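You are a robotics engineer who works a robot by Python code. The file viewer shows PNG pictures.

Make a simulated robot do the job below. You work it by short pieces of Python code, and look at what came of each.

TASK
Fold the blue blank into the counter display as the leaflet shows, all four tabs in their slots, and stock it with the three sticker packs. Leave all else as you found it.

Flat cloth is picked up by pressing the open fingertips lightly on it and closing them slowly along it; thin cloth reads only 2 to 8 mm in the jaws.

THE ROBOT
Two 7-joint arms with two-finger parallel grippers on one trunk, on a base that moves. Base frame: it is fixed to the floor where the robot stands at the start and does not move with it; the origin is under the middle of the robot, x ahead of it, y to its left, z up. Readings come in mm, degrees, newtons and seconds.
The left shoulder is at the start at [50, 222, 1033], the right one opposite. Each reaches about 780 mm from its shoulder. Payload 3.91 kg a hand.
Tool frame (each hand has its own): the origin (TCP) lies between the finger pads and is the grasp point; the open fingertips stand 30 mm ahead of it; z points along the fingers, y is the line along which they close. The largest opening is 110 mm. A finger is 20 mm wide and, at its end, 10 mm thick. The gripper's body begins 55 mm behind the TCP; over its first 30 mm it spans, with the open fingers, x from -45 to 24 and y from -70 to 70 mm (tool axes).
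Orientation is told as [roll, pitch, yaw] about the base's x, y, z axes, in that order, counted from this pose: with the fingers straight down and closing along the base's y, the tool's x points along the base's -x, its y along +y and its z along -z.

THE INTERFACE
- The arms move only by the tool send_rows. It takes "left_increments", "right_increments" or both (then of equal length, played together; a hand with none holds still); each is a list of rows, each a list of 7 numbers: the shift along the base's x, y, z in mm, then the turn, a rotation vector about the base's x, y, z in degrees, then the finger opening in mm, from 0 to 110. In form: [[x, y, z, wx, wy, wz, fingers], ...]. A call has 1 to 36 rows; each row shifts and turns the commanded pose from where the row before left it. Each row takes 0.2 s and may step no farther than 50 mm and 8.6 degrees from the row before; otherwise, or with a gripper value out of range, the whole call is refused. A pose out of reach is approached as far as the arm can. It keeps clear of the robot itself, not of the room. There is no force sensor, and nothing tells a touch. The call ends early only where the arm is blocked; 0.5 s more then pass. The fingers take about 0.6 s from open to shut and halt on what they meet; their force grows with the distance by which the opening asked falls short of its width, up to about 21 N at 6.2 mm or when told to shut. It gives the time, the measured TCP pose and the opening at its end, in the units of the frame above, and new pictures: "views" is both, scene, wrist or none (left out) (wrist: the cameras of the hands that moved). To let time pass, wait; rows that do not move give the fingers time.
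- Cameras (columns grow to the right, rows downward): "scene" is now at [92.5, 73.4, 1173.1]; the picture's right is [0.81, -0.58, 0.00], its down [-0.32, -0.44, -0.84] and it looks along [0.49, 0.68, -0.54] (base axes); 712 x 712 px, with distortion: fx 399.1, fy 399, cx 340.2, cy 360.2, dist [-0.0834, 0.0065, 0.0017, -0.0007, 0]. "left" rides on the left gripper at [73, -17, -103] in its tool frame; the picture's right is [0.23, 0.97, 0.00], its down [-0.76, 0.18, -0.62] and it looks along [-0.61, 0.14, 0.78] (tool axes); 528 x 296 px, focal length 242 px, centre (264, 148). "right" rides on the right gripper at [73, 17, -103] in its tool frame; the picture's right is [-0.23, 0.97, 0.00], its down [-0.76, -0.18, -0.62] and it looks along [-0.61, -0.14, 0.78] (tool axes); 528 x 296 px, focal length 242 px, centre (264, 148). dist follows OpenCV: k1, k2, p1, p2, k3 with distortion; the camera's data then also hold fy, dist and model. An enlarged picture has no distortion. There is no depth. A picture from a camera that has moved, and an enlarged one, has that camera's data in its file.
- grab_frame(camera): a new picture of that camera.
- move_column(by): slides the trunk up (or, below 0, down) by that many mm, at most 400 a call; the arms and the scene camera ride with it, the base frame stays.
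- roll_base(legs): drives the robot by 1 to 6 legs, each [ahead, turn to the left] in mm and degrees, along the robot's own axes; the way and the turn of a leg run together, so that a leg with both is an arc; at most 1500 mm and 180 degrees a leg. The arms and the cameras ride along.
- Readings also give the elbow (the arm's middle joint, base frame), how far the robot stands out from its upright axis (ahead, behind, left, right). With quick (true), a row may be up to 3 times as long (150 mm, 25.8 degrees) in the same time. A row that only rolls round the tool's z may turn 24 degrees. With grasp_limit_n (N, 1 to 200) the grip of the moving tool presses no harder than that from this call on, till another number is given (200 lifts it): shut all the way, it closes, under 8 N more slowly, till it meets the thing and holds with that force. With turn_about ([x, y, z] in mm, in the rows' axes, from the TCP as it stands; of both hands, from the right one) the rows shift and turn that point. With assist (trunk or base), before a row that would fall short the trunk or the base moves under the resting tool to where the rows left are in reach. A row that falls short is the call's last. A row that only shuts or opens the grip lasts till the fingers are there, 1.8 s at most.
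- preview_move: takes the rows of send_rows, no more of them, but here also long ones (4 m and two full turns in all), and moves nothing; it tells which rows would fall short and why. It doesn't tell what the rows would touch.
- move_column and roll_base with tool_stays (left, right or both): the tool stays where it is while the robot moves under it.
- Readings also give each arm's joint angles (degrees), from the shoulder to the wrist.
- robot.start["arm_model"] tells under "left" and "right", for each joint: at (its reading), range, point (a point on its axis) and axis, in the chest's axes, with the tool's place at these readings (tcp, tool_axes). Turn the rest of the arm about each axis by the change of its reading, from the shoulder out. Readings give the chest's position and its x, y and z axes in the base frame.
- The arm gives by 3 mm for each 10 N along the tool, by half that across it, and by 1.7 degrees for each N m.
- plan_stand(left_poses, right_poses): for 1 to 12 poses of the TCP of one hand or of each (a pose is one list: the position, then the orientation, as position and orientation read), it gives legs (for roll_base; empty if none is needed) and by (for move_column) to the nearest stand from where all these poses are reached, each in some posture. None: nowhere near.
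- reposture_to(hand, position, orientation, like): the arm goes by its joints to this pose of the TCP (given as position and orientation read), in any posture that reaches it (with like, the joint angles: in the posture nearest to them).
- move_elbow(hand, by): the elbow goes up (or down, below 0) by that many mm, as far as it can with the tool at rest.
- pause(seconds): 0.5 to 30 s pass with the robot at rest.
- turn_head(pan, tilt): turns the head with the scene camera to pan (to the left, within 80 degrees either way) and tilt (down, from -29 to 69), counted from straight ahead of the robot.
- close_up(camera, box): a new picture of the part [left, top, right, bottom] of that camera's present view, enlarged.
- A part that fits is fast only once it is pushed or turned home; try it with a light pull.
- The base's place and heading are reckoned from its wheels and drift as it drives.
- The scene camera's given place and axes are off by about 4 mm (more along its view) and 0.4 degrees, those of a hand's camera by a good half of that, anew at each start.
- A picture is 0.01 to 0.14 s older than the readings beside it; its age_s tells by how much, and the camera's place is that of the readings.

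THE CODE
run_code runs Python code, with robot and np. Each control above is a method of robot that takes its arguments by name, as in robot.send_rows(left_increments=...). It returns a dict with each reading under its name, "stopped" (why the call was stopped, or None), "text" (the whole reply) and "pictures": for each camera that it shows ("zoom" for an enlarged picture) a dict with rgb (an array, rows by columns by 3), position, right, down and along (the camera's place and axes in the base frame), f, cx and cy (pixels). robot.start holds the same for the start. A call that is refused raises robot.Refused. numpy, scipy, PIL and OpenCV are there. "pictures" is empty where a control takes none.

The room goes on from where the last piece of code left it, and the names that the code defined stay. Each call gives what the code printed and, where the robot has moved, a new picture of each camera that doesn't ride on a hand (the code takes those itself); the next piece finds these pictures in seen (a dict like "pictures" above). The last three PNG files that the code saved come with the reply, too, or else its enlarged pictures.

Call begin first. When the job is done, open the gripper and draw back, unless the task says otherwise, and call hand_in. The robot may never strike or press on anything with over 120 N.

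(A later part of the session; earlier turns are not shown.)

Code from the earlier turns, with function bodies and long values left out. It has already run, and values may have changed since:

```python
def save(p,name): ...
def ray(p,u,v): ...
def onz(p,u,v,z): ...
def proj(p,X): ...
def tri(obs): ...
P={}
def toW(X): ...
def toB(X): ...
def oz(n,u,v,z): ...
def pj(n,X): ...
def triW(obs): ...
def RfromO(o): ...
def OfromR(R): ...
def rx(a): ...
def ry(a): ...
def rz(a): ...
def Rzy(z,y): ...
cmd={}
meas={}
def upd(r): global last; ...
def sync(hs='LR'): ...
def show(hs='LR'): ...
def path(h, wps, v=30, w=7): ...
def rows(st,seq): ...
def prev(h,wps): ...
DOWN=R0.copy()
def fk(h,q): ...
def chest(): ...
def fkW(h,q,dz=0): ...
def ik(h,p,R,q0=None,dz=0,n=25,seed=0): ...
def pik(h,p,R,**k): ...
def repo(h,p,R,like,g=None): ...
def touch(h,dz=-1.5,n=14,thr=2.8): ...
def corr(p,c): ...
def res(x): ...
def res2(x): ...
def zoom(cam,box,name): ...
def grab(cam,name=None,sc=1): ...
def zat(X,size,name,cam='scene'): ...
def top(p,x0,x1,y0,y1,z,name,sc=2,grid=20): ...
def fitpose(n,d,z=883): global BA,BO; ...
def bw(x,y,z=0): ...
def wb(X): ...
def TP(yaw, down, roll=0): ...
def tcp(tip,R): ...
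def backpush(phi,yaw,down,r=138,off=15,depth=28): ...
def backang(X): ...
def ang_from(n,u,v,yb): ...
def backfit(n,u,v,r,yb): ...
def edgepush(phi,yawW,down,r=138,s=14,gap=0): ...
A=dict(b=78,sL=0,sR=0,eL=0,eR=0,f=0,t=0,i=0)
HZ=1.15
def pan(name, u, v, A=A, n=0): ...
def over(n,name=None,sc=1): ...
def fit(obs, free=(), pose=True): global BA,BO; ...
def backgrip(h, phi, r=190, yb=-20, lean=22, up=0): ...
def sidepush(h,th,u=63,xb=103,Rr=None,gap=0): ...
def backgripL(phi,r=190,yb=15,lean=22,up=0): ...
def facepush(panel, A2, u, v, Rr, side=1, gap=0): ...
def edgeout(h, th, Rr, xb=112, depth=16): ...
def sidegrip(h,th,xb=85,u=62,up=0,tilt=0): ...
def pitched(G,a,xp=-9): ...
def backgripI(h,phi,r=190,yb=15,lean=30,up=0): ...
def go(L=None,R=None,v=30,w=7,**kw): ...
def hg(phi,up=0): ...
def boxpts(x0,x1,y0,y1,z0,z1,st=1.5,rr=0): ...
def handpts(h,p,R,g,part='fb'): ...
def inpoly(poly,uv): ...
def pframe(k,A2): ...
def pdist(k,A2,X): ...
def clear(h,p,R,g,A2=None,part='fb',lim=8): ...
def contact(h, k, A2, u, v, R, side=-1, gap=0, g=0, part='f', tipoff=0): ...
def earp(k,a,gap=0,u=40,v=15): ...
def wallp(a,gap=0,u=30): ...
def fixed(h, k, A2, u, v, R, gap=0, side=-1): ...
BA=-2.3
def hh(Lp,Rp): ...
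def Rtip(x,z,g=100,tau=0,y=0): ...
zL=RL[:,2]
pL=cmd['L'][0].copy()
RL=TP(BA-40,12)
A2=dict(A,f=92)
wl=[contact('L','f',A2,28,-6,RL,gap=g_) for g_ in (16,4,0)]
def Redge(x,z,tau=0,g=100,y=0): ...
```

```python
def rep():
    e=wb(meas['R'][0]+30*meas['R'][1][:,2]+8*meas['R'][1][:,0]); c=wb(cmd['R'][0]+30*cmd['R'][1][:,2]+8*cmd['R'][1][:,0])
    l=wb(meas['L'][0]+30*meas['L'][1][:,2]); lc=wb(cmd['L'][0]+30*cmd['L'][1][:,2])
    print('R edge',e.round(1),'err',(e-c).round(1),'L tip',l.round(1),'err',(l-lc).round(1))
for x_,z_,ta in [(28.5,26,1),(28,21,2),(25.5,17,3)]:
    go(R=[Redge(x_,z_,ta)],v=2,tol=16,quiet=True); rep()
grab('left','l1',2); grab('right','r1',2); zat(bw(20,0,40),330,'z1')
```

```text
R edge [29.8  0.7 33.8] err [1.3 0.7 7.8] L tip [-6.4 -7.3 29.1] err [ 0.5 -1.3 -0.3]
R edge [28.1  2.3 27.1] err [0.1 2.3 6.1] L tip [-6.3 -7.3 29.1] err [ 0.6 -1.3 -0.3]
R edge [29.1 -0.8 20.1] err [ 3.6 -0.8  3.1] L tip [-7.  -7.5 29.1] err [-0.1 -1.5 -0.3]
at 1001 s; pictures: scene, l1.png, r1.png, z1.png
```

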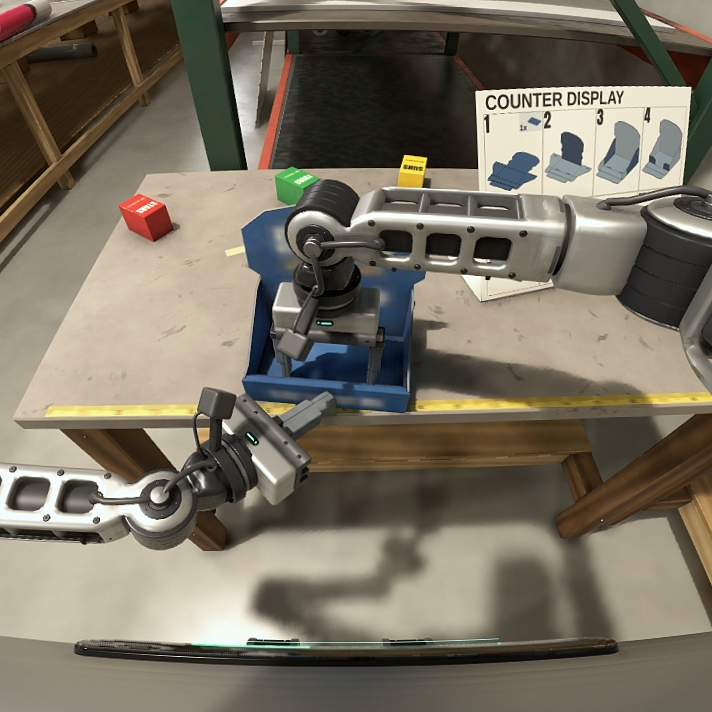

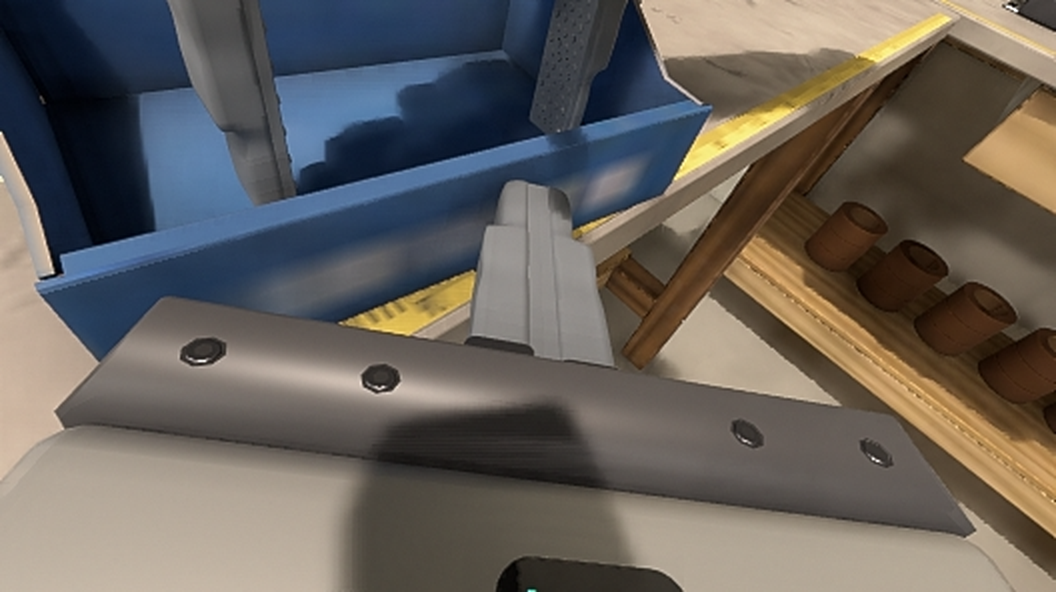

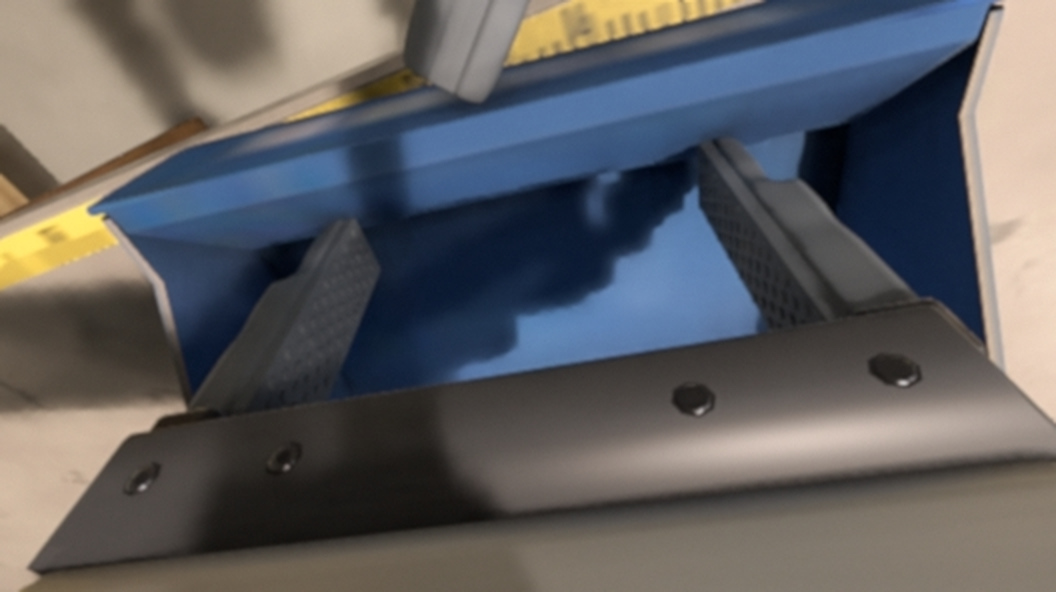

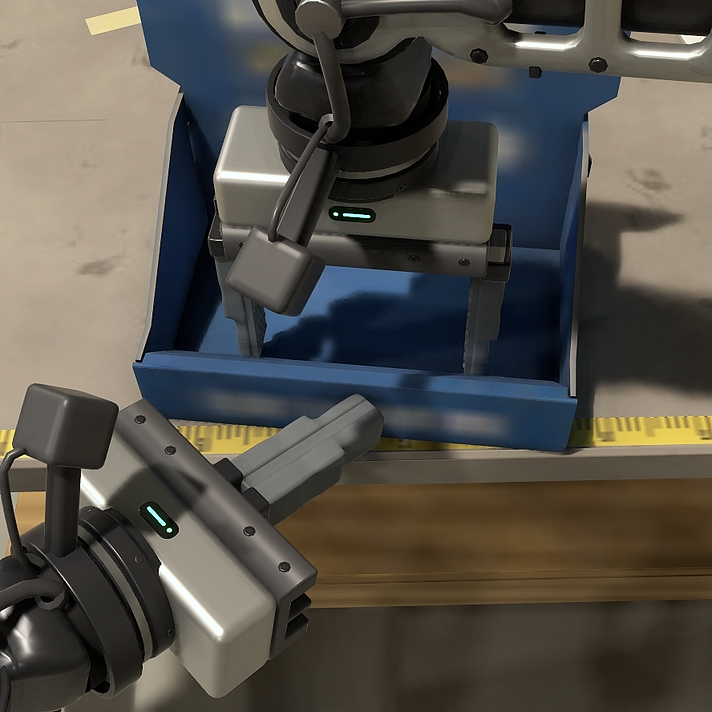

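```python
A.update(f=91,t=65,i=80,sL=90,sR=90)
fit([('r1','i',39,95,415,62,-1.15),('r1','i',39,-95,126,124,-1.15),('r1','i',0,98,486,22.5,-1.15),('r1','i',0,-98,62.5,115,-1.15),('r1','f',43,-102,44,105,-1.15),
('z1','f',43,-102,577,399,-1.15),('z1','f',43,102,133,365,-1.15),('z1','f',0,-102,567,450,-1.15),('z1','b',110,113,151,69),('z1','b',110,-113,618,97),('z1','i',0,-98,569,384,-1.15),('z1','i',0,98,146,352,-1.15),
('l1','f',43,102,19,143,-1.15),('l1','f',43,-102,355.5,53,-1.15),('l1','i',0,98,31,127,-1.15)],free=('f','t','i'),pose=True)
rep()
o,B=pframe('i',A); e=meas['R'][0]+30*meas['R'][1][:,2]+8*meas['R'][1][:,0]; print((e-o)@B)
over('r1',sc=2); zoom('right',[100,40,420,220],'r2')
```

```text
BO [431.4  14.7 880.5] BA -6.03 {'b': 88.4, 'sL': 90, 'sR': 90, 'eL': 86.3, 'eR': 89.0, 'f': 89.9, 't': 72.7, 'i': 72.0} res [ 6.4 -1.3 -0.8  0.4 -2.9  2.1  3.   3.5  5.3 -0.8  1.9  3.2  2.3  2.4
  0.8  2.   2.7 -0.9  1.3 -0.1  1.8  0.5  1.8 -0.4  1.4  4.7  2.7  3.
 -2.  -0.5]
R edge [28.9  0.7 20.1] err [ 3.6 -0.8  3.1] L tip [-7.2 -6.1 29.1] err [-0.1 -1.5 -0.3]
[34.1  0.7 -2.7]
at 1001 s; pictures: r1o.png, r2.png
```

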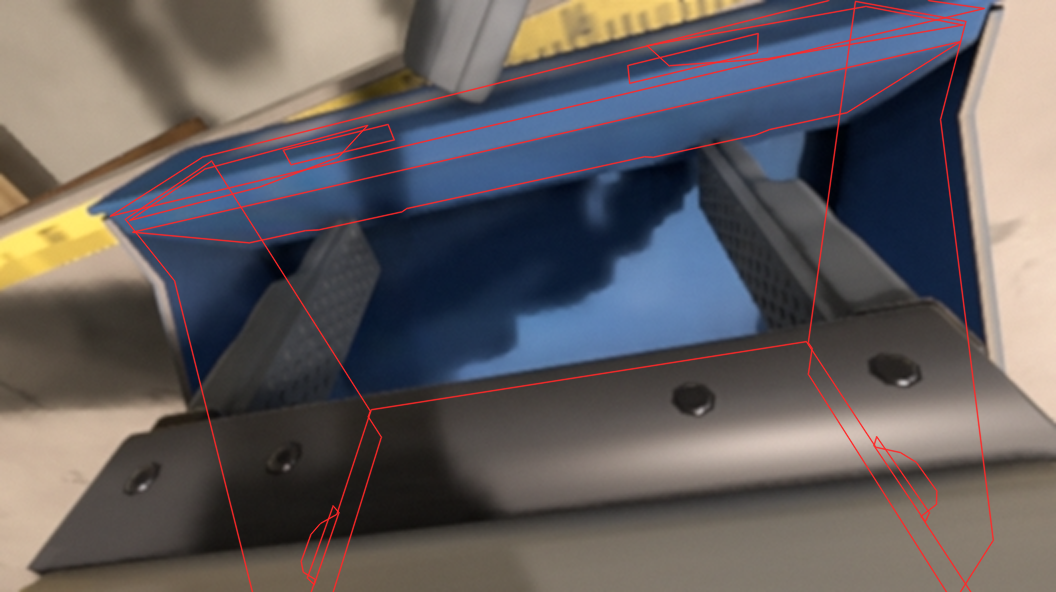

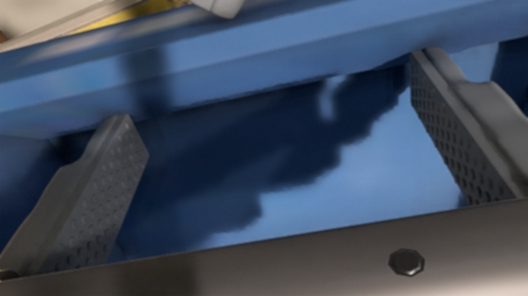

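```python
for x_,z_,ta in [(22,15.5,4),(18.5,14,5),(15,13,6),(12,12.3,7)]:
    go(R=[Redge(x_,z_,ta,y=1)],v=1.5,tol=16,quiet=True); rep()
grab('left','l1',2); grab('right','r1',2); zat(bw(20,0,40),330,'z1')
```

```text
R edge [24.5  0.7 18.8] err [ 2.5 -0.3  3.3] L tip [-7.6 -6.3 29.1] err [-0.5 -1.7 -0.3]
R edge [21.9  1.5 17.3] err [3.4 0.5 3.3] L tip [-8.8 -7.  29.4] err [-1.8 -2.5 -0. ]
R edge [19.5  1.5 16.4] err [4.5 0.5 3.4] L tip [-9.7 -6.7 29. ] err [-2.6 -2.1 -0.4]
R edge [18.6  1.5 15.9] err [6.6 0.5 3.6] L tip [-11.   -6.6  28.6] err [-3.9 -2.  -0.8]
at 1005 s; pictures: scene, l1.png, r1.png, z1.png
```

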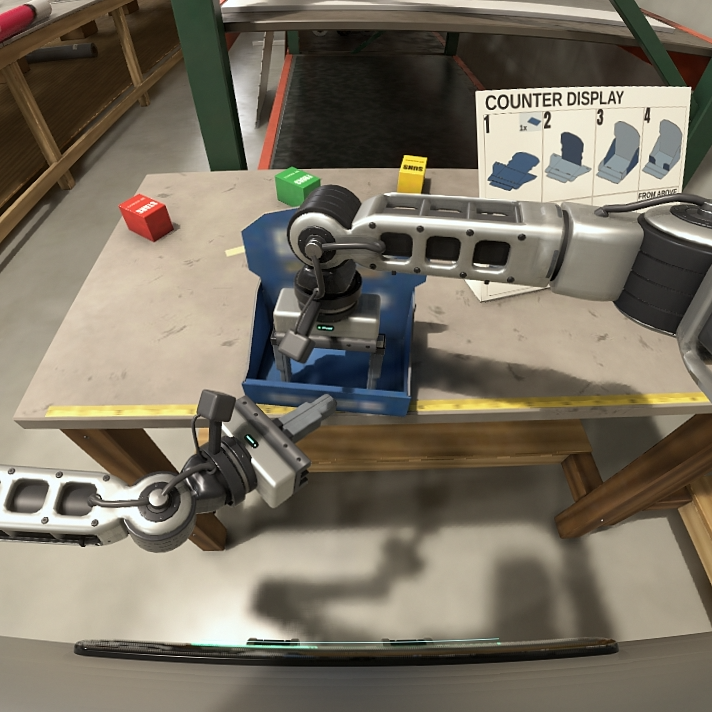

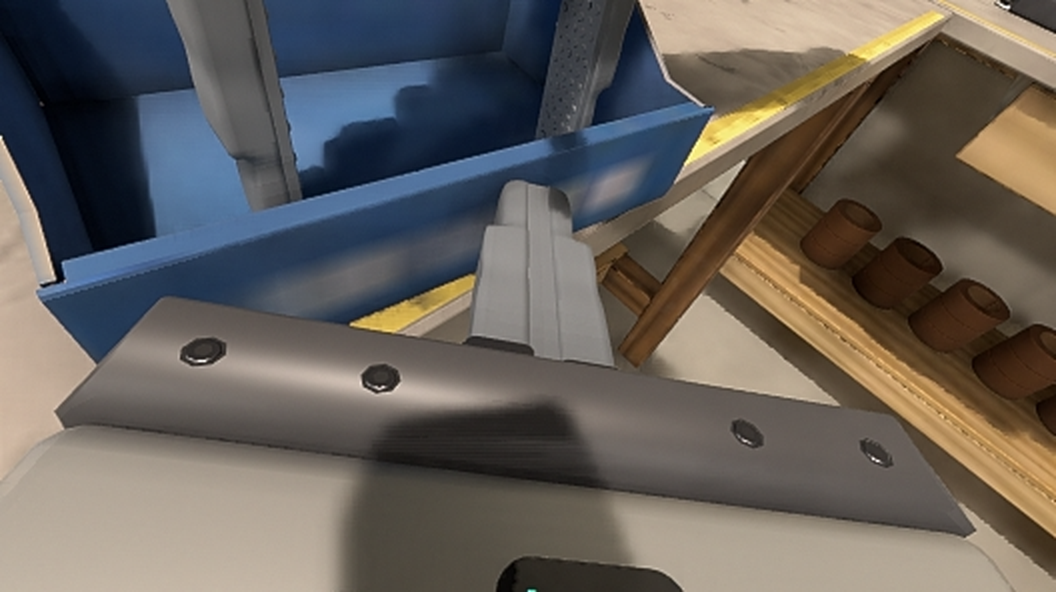

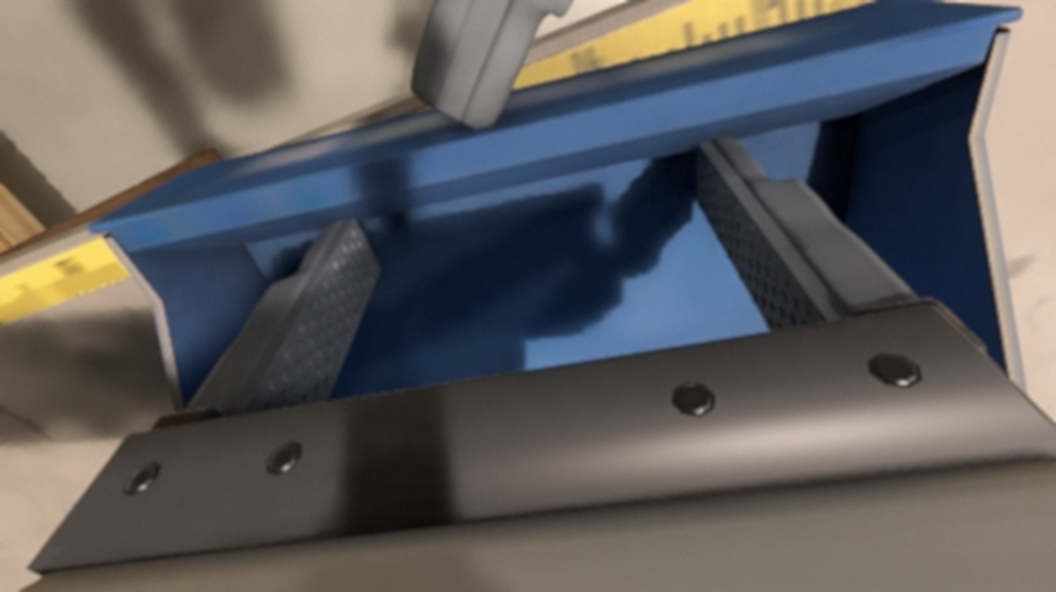

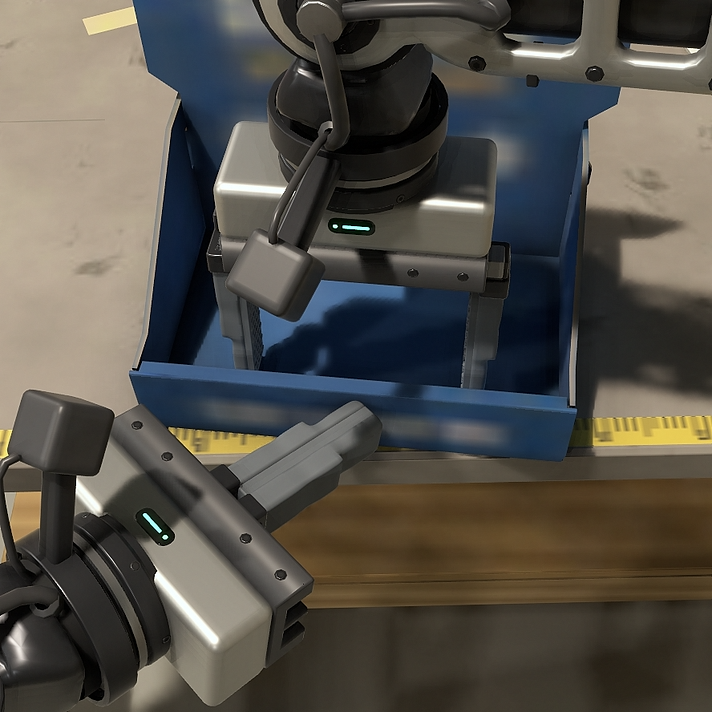

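```python
ex=rz(BA)@np.array([1.,0,0])
pL0=cmd['L'][0].copy()
for dl,x_,z_,ta in [(2,12,15,8),(4,11,16,8),(5,9,16,8)]:
    go(L=[(pL0+dl*ex,RL,0)],R=[Redge(x_,z_,ta,y=1)],v=1,tol=16,quiet=True); rep()
grab('left','l1',2); grab('right','r1',2); zat(bw(20,0,40),330,'z1')
```

```text
R edge [17.3  0.5 20.7] err [ 5.3 -0.5  5.7] L tip [-10.7  -7.   28.8] err [-5.6 -2.4 -0.7]
R edge [16.5  1.  20.6] err [ 5.5 -0.   4.6] L tip [-9.  -7.2 28.6] err [-5.9 -2.6 -0.8]
R edge [16.5  1.6 20.6] err [7.5 0.6 4.6] L tip [-8.7 -7.3 28.6] err [-6.6 -2.7 -0.8]
at 1007 s; pictures: scene, l1.png, r1.png, z1.png
```

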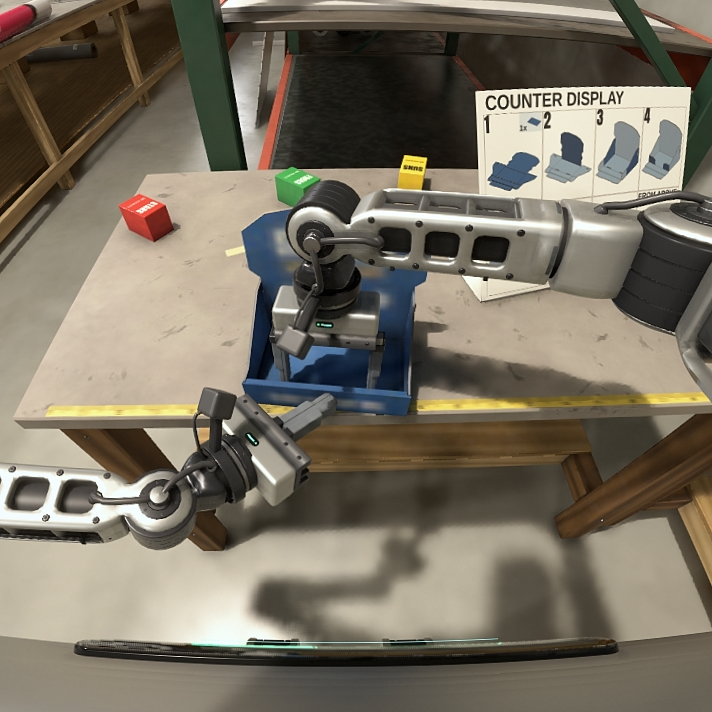

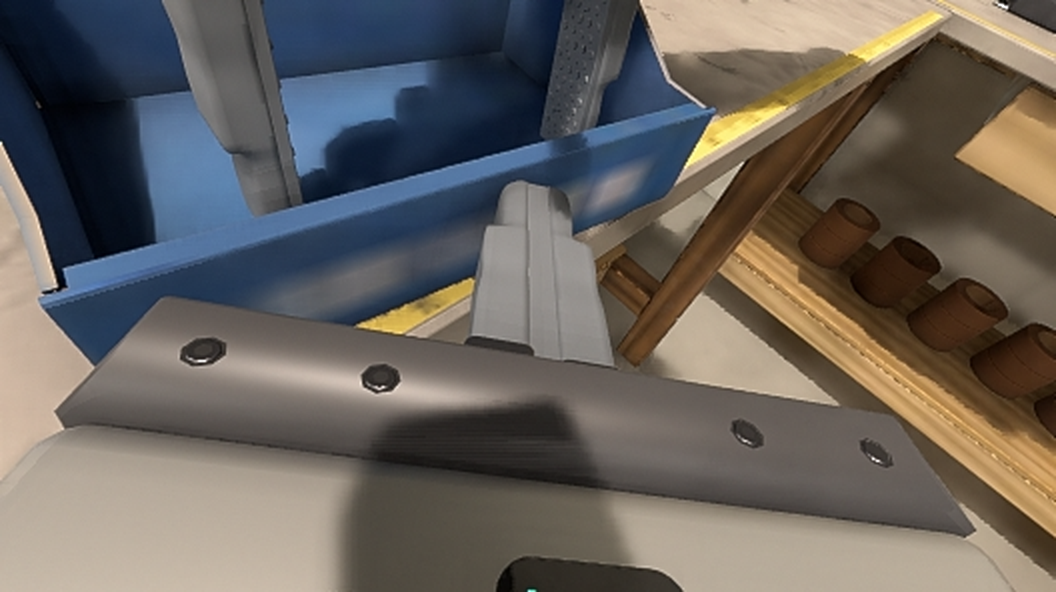

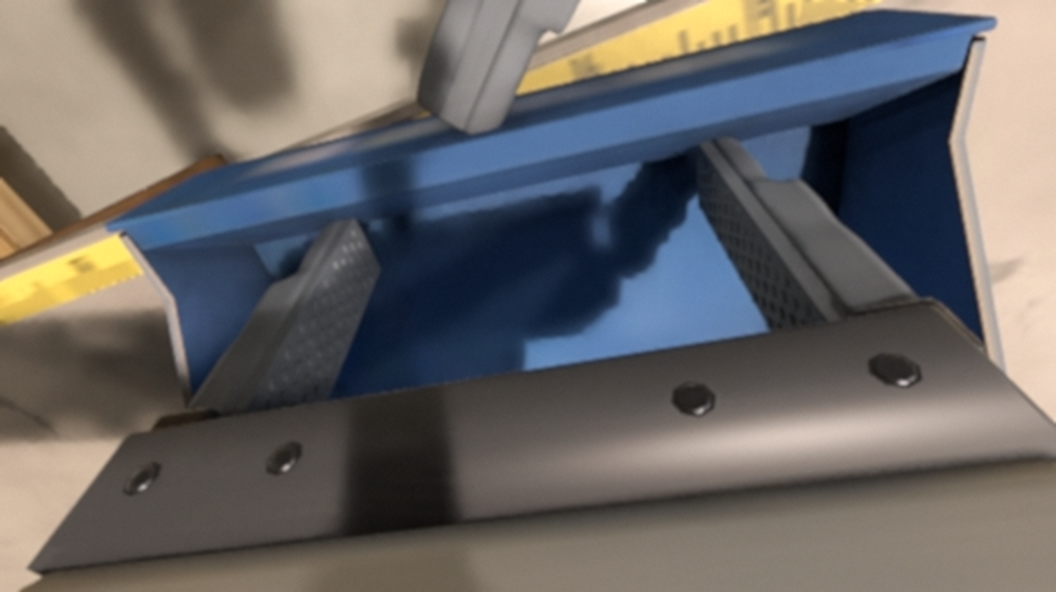

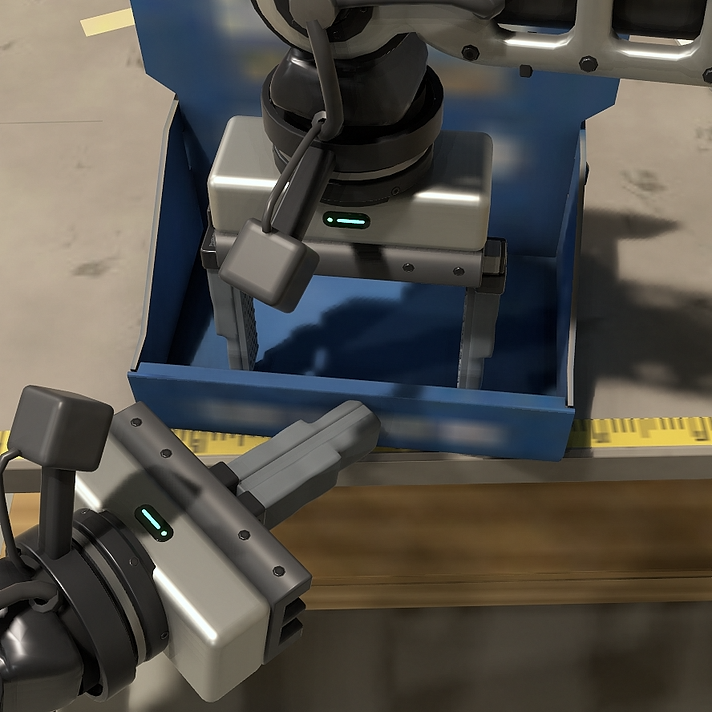

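```python
def T3(obs,lab=''):
    X,e=triW(obs); print(lab,wb(X).round(1),np.round(e,1)); return X
T3([('z1',574,408),('l1',358.5,54),('r1',52.5,113)],'wall top R')
T3([('z1',128,376),('l1',19.5,150.5),('r1',498,11)],'wall top L')
T3([('z1',574,408),('l1',358.5,54)],'wall top R zl')
T3([('z1',128,376),('l1',19.5,150.5)],'wall top L zl')
T3([('z1',562,461),('l1',333,100)],'wall bot R zl')
T3([('z1',565,397),('l1',348.5,52),('r1',70,126.5)],'ihinge R')
T3([('z1',141,362),('l1',31,134),('r1',481,34)],'ihinge L')
zoom('left',[0,100,120,168],'l2'); zoom('left',[290,30,400,92],'l3'); zoom('right',[380,0,528,83],'r2')
```

```text
wall top R [  -6.2 -100.    49.1] [1.  2.4 2.8]
wall top L [ -8.5 100.6  52.1] [0.7 0.5 0.3]
wall top R zl [  -3.7 -100.7   47.1] [0. 0.]
wall top L zl [-11.9  99.3  56.2] [0.2 0.2]
wall bot R zl [  -4.2 -101.4    0.5] [0.1 0.1]
ihinge R [  1.5 -97.1  47.2] [0.4 1.9 2.2]
ihinge L [-0.7 96.9 51.1] [0.2 0.1 0.1]
at 1007 s; pictures: l2.png, l3.png, r2.png
```

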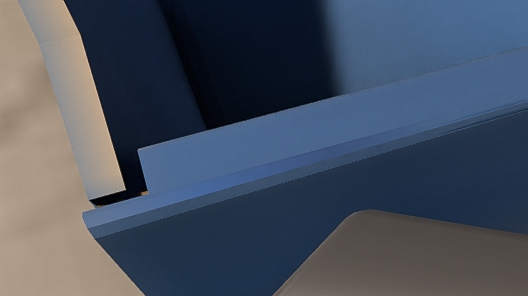

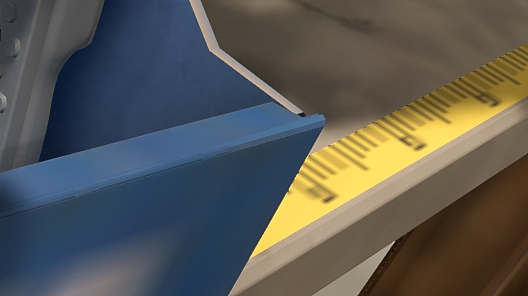

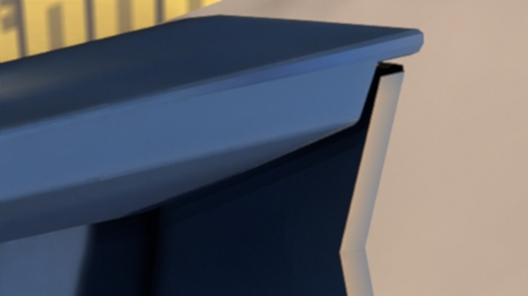

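```python
def ray(n,u,v):
    p=P[n]; a=toW(p['position']); b=oz(n,u,v,toW(p['position'])[2]-100 if (p['along'][2]<0) else toW(p['position'])[2]+100); return wb(a),wb(b)
def ony(n,u,v,y):
    a,b=ray(n,u,v); return a+(b-a)*(y-a[1])/(b[1]-a[1])
def pair(n,p1,p2,w):
    # two points that differ only along y by w
    a,b=ray(n,*p1); c,d=ray(n,*p2)
    M=np.stack([b-a,-(d-c)],1); s=np.linalg.lstsq(M,np.array([0,w,0.]),rcond=None)[0]
    return (a+s[0]*(b-a)).round(1),(c+s[1]*(d-c)).round(1)
print('cam',ray('r1',264,148)[0])
print('flap corners',pair('r1',(421,58),(123,122),190))
print('ihinge',pair('r1',(481,34),(70,126.5),196))
print('wall top',pair('r1',(498,11),(52.5,113),204))
print('wall bot',pair('r1',(441,4.5),(100,85),204))
print('side tops',pair('r1',(489,18.5),(63,117.5),202))
zoom('right',[90,70,250,160],'r2'); zoom('right',[290,30,450,120],'r3')
```

```text
Traceback (most recent call last):
  File "code138", line 2, in ray
    p=P[n]; a=toW(p['position']); b=oz(n,u,v,toW(p['position'])[2]-100 if (p['along'][2]<0) else toW(p['position'])[2]+100); return wb(a),wb(b)
                                    ~~^^^^^^^^^^^^^^^^^^^^^^^^^^^^^^^^^^^^^^^^^^^^^^^^^^^^^^^^^^^^^^^^^^^^^^^^^^^^^^^^^^^^^
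  File "code13", line 6, in oz
    def oz(n,u,v,z): return toW(onz(P[n] if isinstance(n,str) else n,u,v,z))
                                ~~~^^^^^^^^^^^^^^^^^^^^^^^^^^^^^^^^^^^^^^^^
  File "code7", line 14, in onz
    o,d=ray(p,u,v); return o+d*(z-o[2])/d[2]
        ~~~^^^^^^^
  File "code138", line 2, in ray
    p=P[n]; a=toW(p['position']); b=oz(n,u,v,toW(p['position'])[2]-100 if (p['along'][2]<0) else toW(p['position'])[2]+100); return wb(a),wb(b)
      ~^^^
TypeError: unhashable type: 'dict'
at 1007 s; pictures: none, as the robot has not moved
```

```python
import linecache
src=''.join(linecache.getlines('code7'))
exec(src[src.index('def ray'):src.index('def onz')])
def rayb(n,u,v):
    o,d=ray(P[n],u,v); return wb(toW(o)),wb(toW(o+100*d))
def ony(n,u,v,y):
    a,b=rayb(n,u,v); return a+(b-a)*(y-a[1])/(b[1]-a[1])
def pair2(n,p1,p2,w):
    a,b=rayb(n,*p1); c,d=rayb(n,*p2)
    M=np.stack([b-a,-(d-c)],1); s=np.linalg.lstsq(M,np.array([0,w,0.]),rcond=None)[0]
    return (a+s[0]*(b-a)).round(1),(c+s[1]*(d-c)).round(1)
print('cam',rayb('r1',264,148)[0])
print('flap corners',pair2('r1',(421,58),(123,122),190))
print('ihinge',pair2('r1',(481,34),(70,126.5),196))
print('wall top',pair2('r1',(498,11),(52.5,113),204))
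print('wall bot',pair2('r1',(441,4.5),(100,85),204))
print('side tops',pair2('r1',(489,18.5),(63,117.5),202))
zoom('right',[90,70,250,160],'r2'); zoom('right',[290,30,450,120],'r3')
```

```text
cam [-32.5  17.8 160.3]
flap corners (array([15.9, 93.9, 14. ]), array([ 15.3, -96.1,  13.8]))
ihinge (array([-0.2, 98.3, 49.1]), array([  0.1, -97.7,  49.1]))
wall top (array([ -7.7, 102.5,  49.5]), array([  -8.7, -101.5,   49.2]))
wall bot (array([ -8.6, 103.7,   9.5]), array([ -10.3, -100.3,    9.2]))
side tops (array([ -5. , 101.7,  46.8]), array([  -4.7, -100.3,   46.9]))
at 1007 s; pictures: r2.png, r3.png
```

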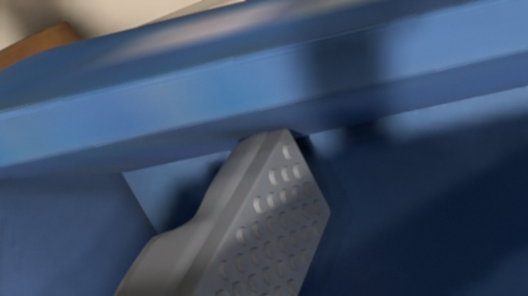

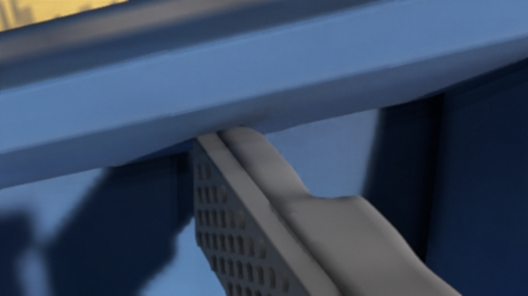

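```python
def gap():
    e=wb(meas['R'][0]+30*meas['R'][1][:,2]+8*meas['R'][1][:,0]); l=wb(meas['L'][0]+30*meas['L'][1][:,2]); return round(e[0]-l[0],1)
for dl,dz,x_,z_ in [(5,-3,9,17),(5,-6,9,19),(6,-8,9,21),(7,-9,8,23)]:
    go(L=[(pL0+dl*ex+[0,0,dz],RL,0)],R=[Redge(x_,z_,8,y=1)],v=1,tol=16,quiet=True); rep(); print(gap())
grab('left','l1',2); grab('right','r1',2); zat(bw(20,0,40),330,'z1')
```

```text
R edge [15.4  2.  21.5] err [6.4 1.  4.5] L tip [-8.4 -6.4 29. ] err [-6.3 -1.8  2.6]
23.9
R edge [15.6  2.6 24. ] err [6.6 1.6 5. ] L tip [-8.1 -6.4 29. ] err [-6.1 -1.9  5.6]
23.7
R edge [13.   1.6 26.3] err [4.  0.6 5.3] L tip [-9.6 -7.3 29.1] err [-8.5 -2.7  7.7]
22.6
R edge [13.9  1.5 29.2] err [5.9 0.5 6.2] L tip [-9.2 -7.3 29. ] err [-9.2 -2.7  8.6]
23.1
at 1010 s; pictures: scene, l1.png, r1.png, z1.png
```

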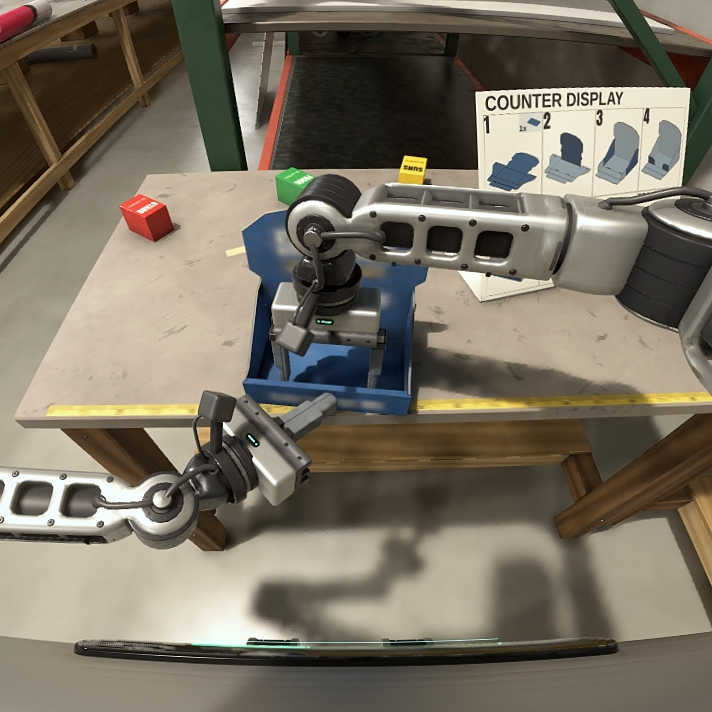

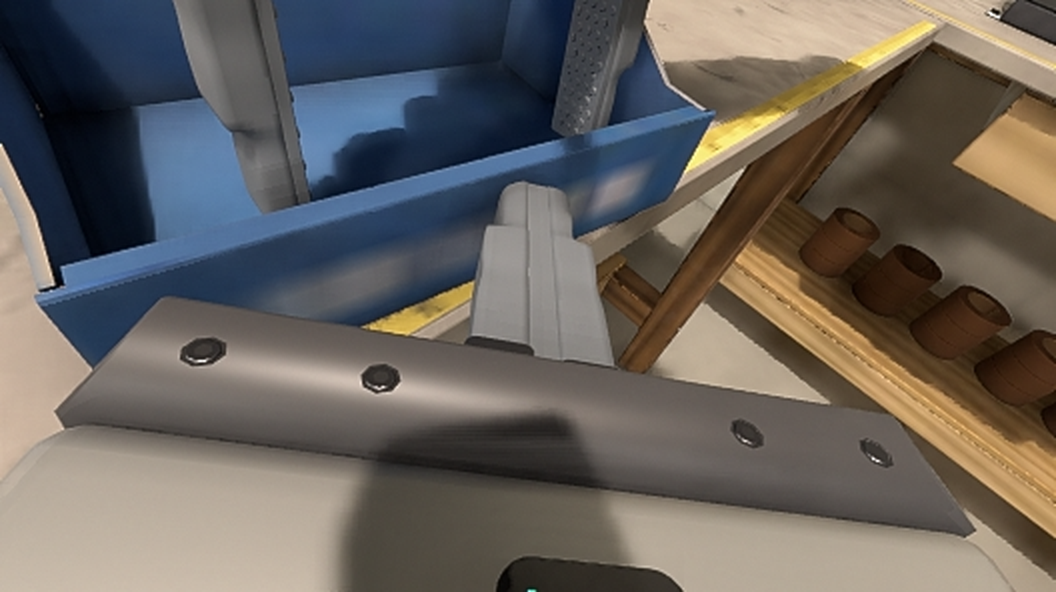

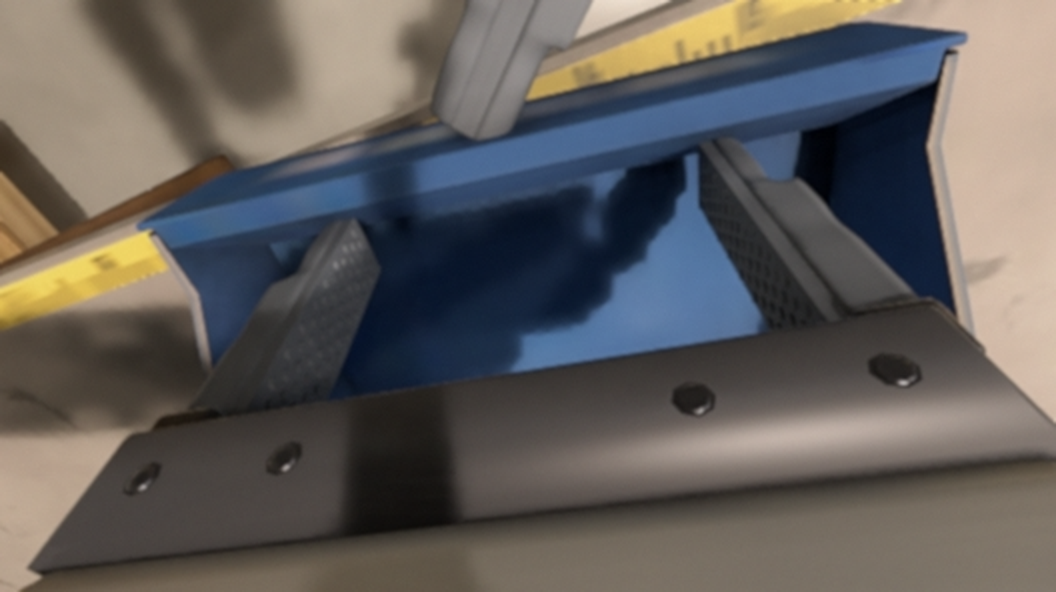

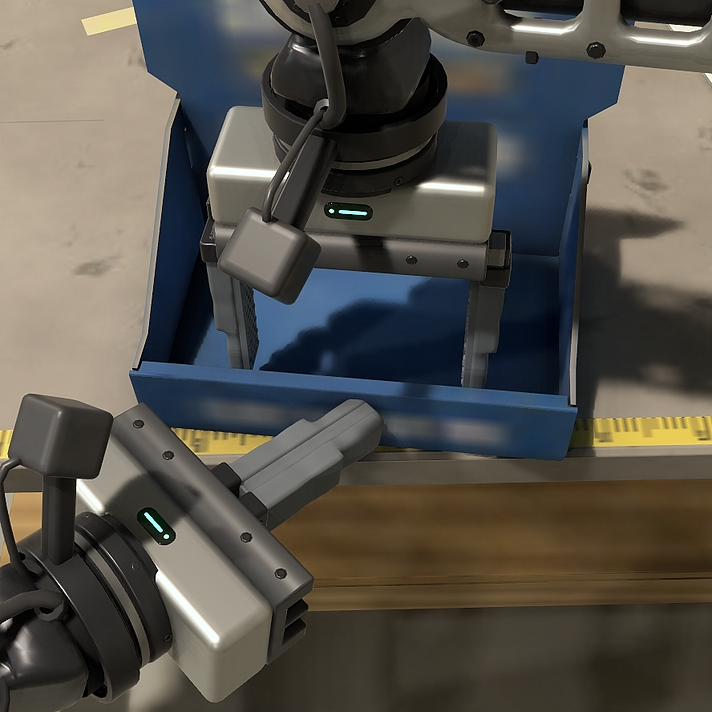

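```python
def alpha_r(n,c1,c2,h1,h2):
    a=sum(pair2(n,c1,c2,190))/2; b=sum(pair2(n,h1,h2,196))/2; print('corner',a,'hinge',b,'alpha',round(np.degrees(np.arctan2(a[0]-b[0],b[2]-a[2])),1))
alpha_r('r1',(418,62.5),(135,122.5),(468.5,39),(85,125))
go(L=[(pL0+4*ex+[0,0,-1],RL,0)],R=[Redge(14,22,7,y=1)],v=2,tol=16,quiet=True); rep(); print(gap())
go(L=[(pL0+3*ex,RL,0)],R=[Redge(22,19,6,y=1)],v=2,tol=16,quiet=True); rep(); print(gap())
go(R=[Redge(25,13,6,y=1)],v=2,tol=16,quiet=True); rep(); print(gap())
grab('left','l1',2); grab('right','r1',2); zat(bw(20,0,40),330,'z1')
```

```text
corner [17.7  0.9 14.1] hinge [ 0.6  0.7 48.9] alpha 26.1
R edge [16.7  0.9 26.4] err [ 2.7 -0.1  4.4] L tip [-6.6 -6.5 27.4] err [-3.5 -1.9 -1. ]
23.3
R edge [24.7  0.8 21.3] err [ 2.7 -0.2  2.3] L tip [-4.6 -7.  27.6] err [-0.5 -2.4 -1.8]
29.3
R edge [27.1  1.9 15. ] err [2.1 0.9 2. ] L tip [-4.3 -6.9 27.5] err [-0.2 -2.3 -1.9]
31.5
at 1014 s; pictures: scene, l1.png, r1.png, z1.png
```

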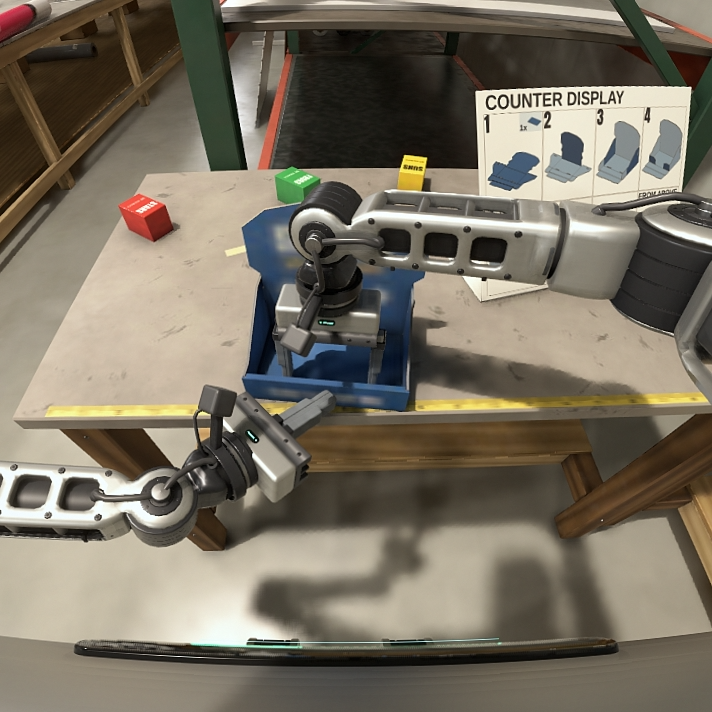

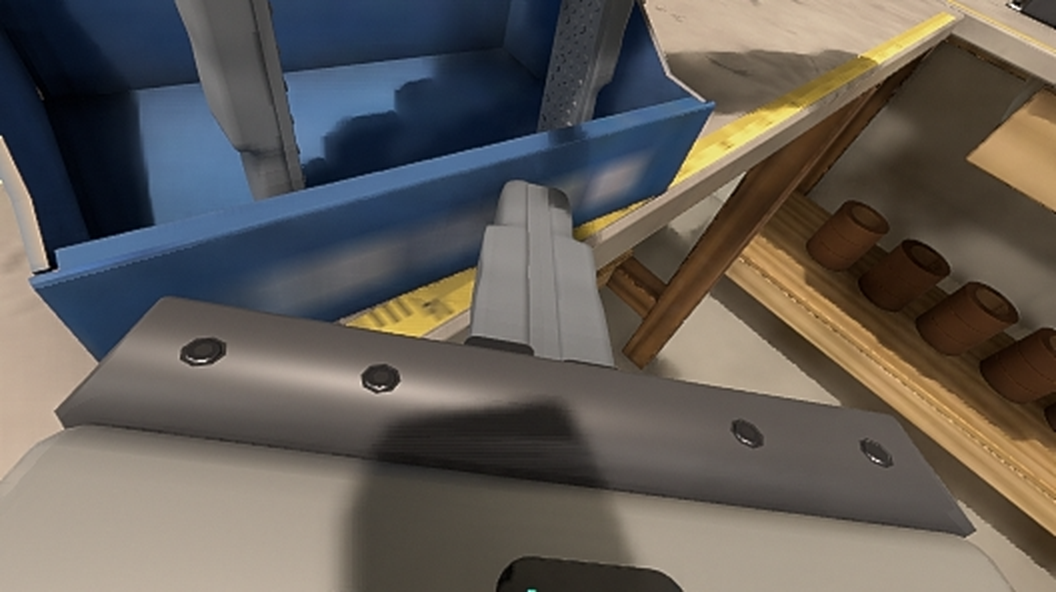

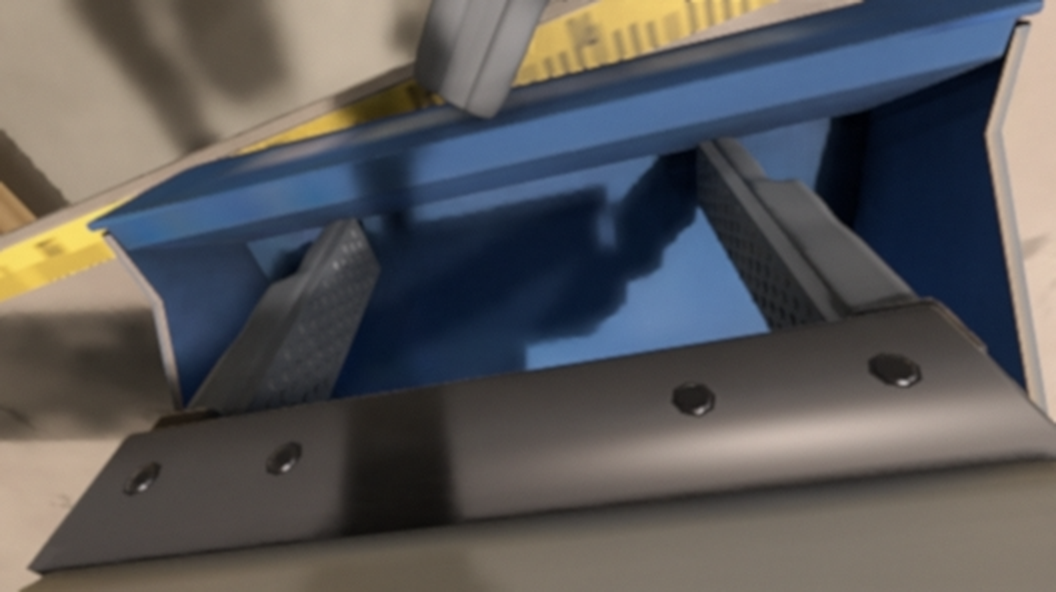

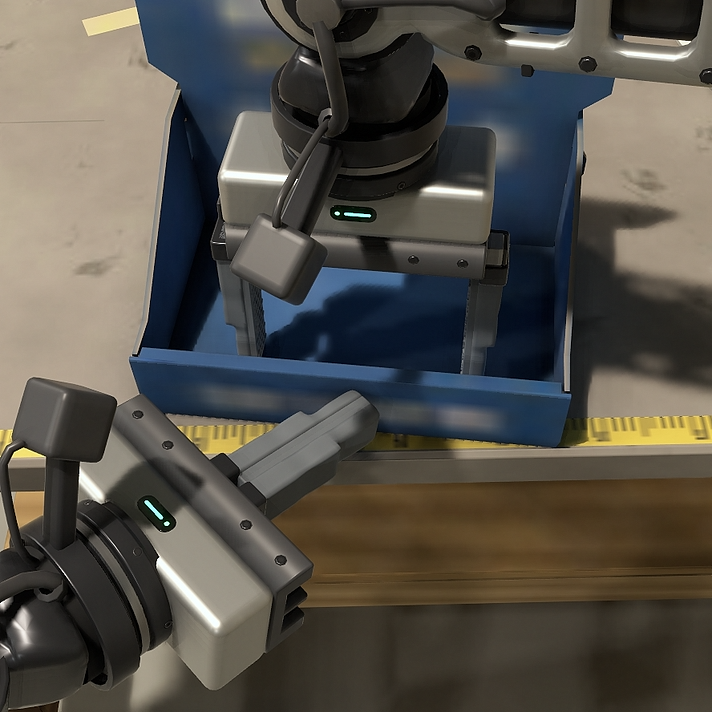

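```python
zat(bw(8,-98,40),90,'z2'); zat(bw(8,98,40),90,'z3'); zoom('right',[30,85,130,141],'r2')
```

```text
at 1014 s; pictures: z2.png, z3.png, r2.png
```

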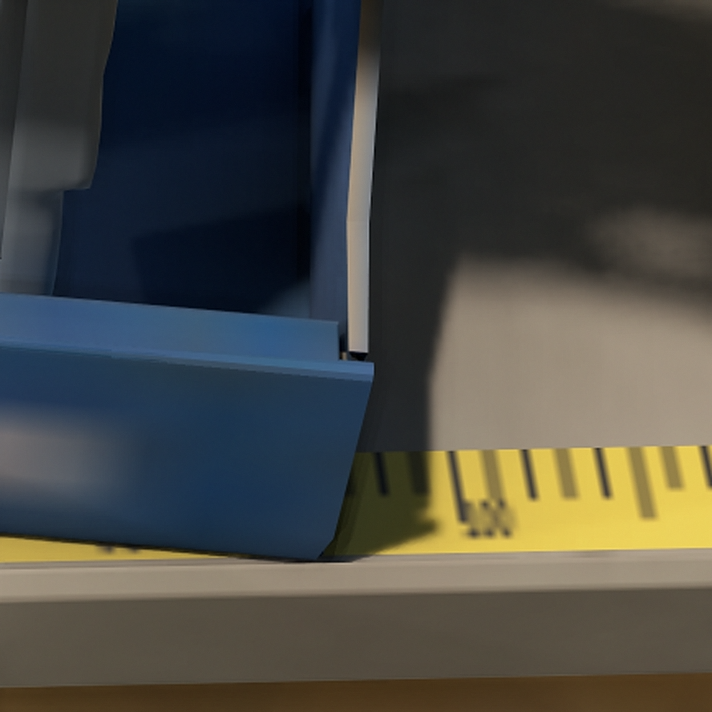

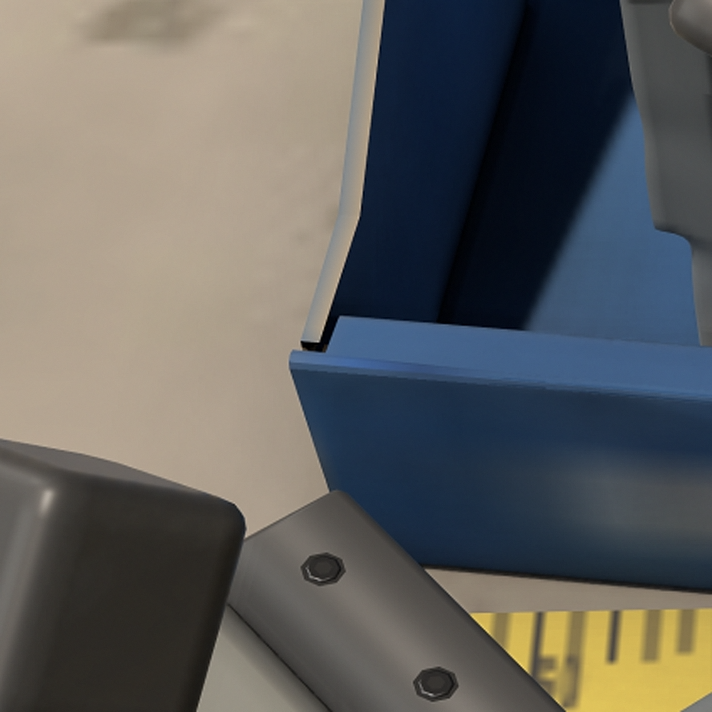

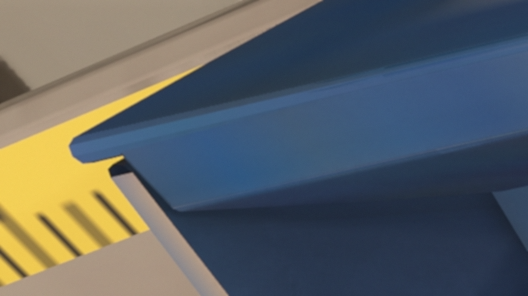

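View /tmp

```text
4.0K	/tmp
```

```python
zoom('left',[0,108,90,158],'l2'); zoom('right',[438,0,528,50],'r3'); zoom('right',[330,30,470,108],'r4')
```

```text
at 1014 s; pictures: l2.png, r3.png, r4.png
```

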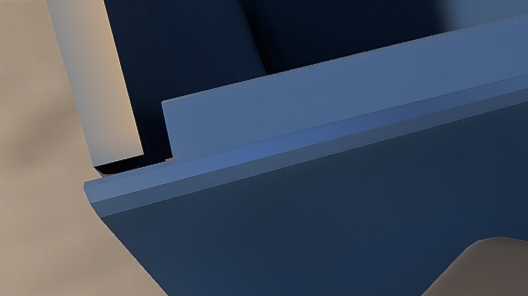

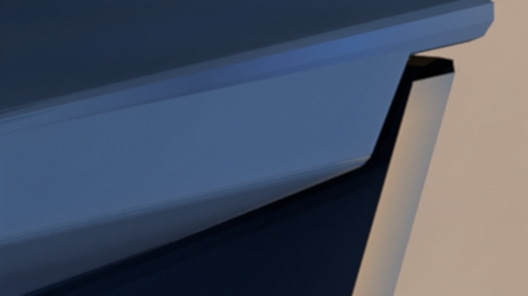

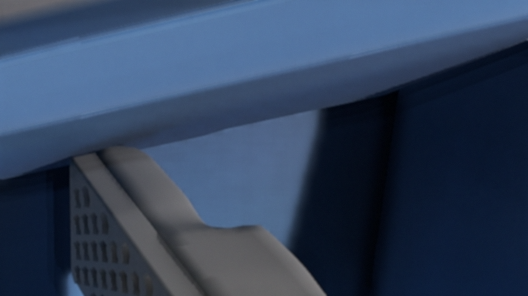

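```python
T3([('l2',162,101),('r3',369,160)],'strip rear corner')
T3([('l2',173,157),('r3',410,54)],'strip front corner')
T3([('l2',143,155),('r3',413,81)],'side top inner front')
T3([('l2',94,167),('r3',454,72)],'side top outer front')
T3([('l2',100,218),('r3',492,1)],'wall outer top')
T3([('l2',85,183),('r3',487,38)],'wall inner top')
T3([('z3',340,317),('r3',369,160)],'strip rear corner')
T3([('z3',326,352),('r3',410,54)],'strip front corner')
T3([('z3',321,343),('r3',413,81)],'side top inner front')
print(ony('r4',400,90,95), ony('r4',400,90,96))
for y_ in (74,71): print(ony('r4',160,146,y_))
```

```text
strip rear corner [ 7.  98.4 51.2] [0.8 0.8]
strip front corner [ 0.9 98.3 52.5] [0.6 0.6]
side top inner front [ 2.8 99.8 51.4] [0.7 0.7]
side top outer front [  2.8 101.9  51.6] [0.7 0.7]
wall outer top [ -1.1 102.4  51.8] [1. 1.]
wall inner top [  0.9 102.3  52.5] [0.9 0.9]
strip rear corner [ 7.4 99.2 51. ] [0.3 0.3]
strip front corner [ 1.2 99.2 52. ] [0.2 0.2]
side top inner front [  3.1 100.5  51.2] [0.2 0.2]
[22.8 95.  20.3] [23.4 96.  18.6]
[ 34.4  74.  -11.9]
[31.4 71.  -3.1]
at 1014 s; pictures: none, as the robot has not moved
```

```python
go(R=[Redge(28.5,10,6,y=1),Redge(30.5,6.5,6,y=1)],v=1.5,tol=16,quiet=True); rep(); print(gap())
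for dl,dz,x_,z_ in [(3,0,26,6.3),(4,-1,23,6),(5,-2,20,6),(6,-3,17,6)]:
    go(L=[(pL0+dl*ex+[0,0,dz],RL,0)],R=[Redge(x_,z_,6,y=1)],v=1,tol=16,quiet=True); rep(); print(gap())
grab('left','l1',2); grab('right','r1',2); zat(bw(20,0,40),330,'z1')
```

```text
R edge [31.4  0.7  7.1] err [ 0.9 -0.3  0.6] L tip [-2.7 -5.3 29.1] err [ 1.3 -0.7 -0.3]
34.1
R edge [29.4  1.5  8.8] err [3.4 0.5 2.5] L tip [-5.  -4.9 27.6] err [-1.  -0.3 -1.9]
34.5
R edge [28.2  0.8  9.6] err [ 5.2 -0.2  3.6] L tip [-5.4 -5.2 27.2] err [-2.3 -0.7 -1.2]
33.6
R edge [27.9  1.9 10.7] err [7.9 0.9 4.7] L tip [-4.6 -6.3 27.9] err [-2.5 -1.7  0.5]
32.5
R edge [26.9  0.7 11.8] err [ 9.9 -0.3  5.8] L tip [-4.6 -6.4 28. ] err [-3.5 -1.9  1.6]
31.5
at 1020 s; pictures: scene, l1.png, r1.png, z1.png
```

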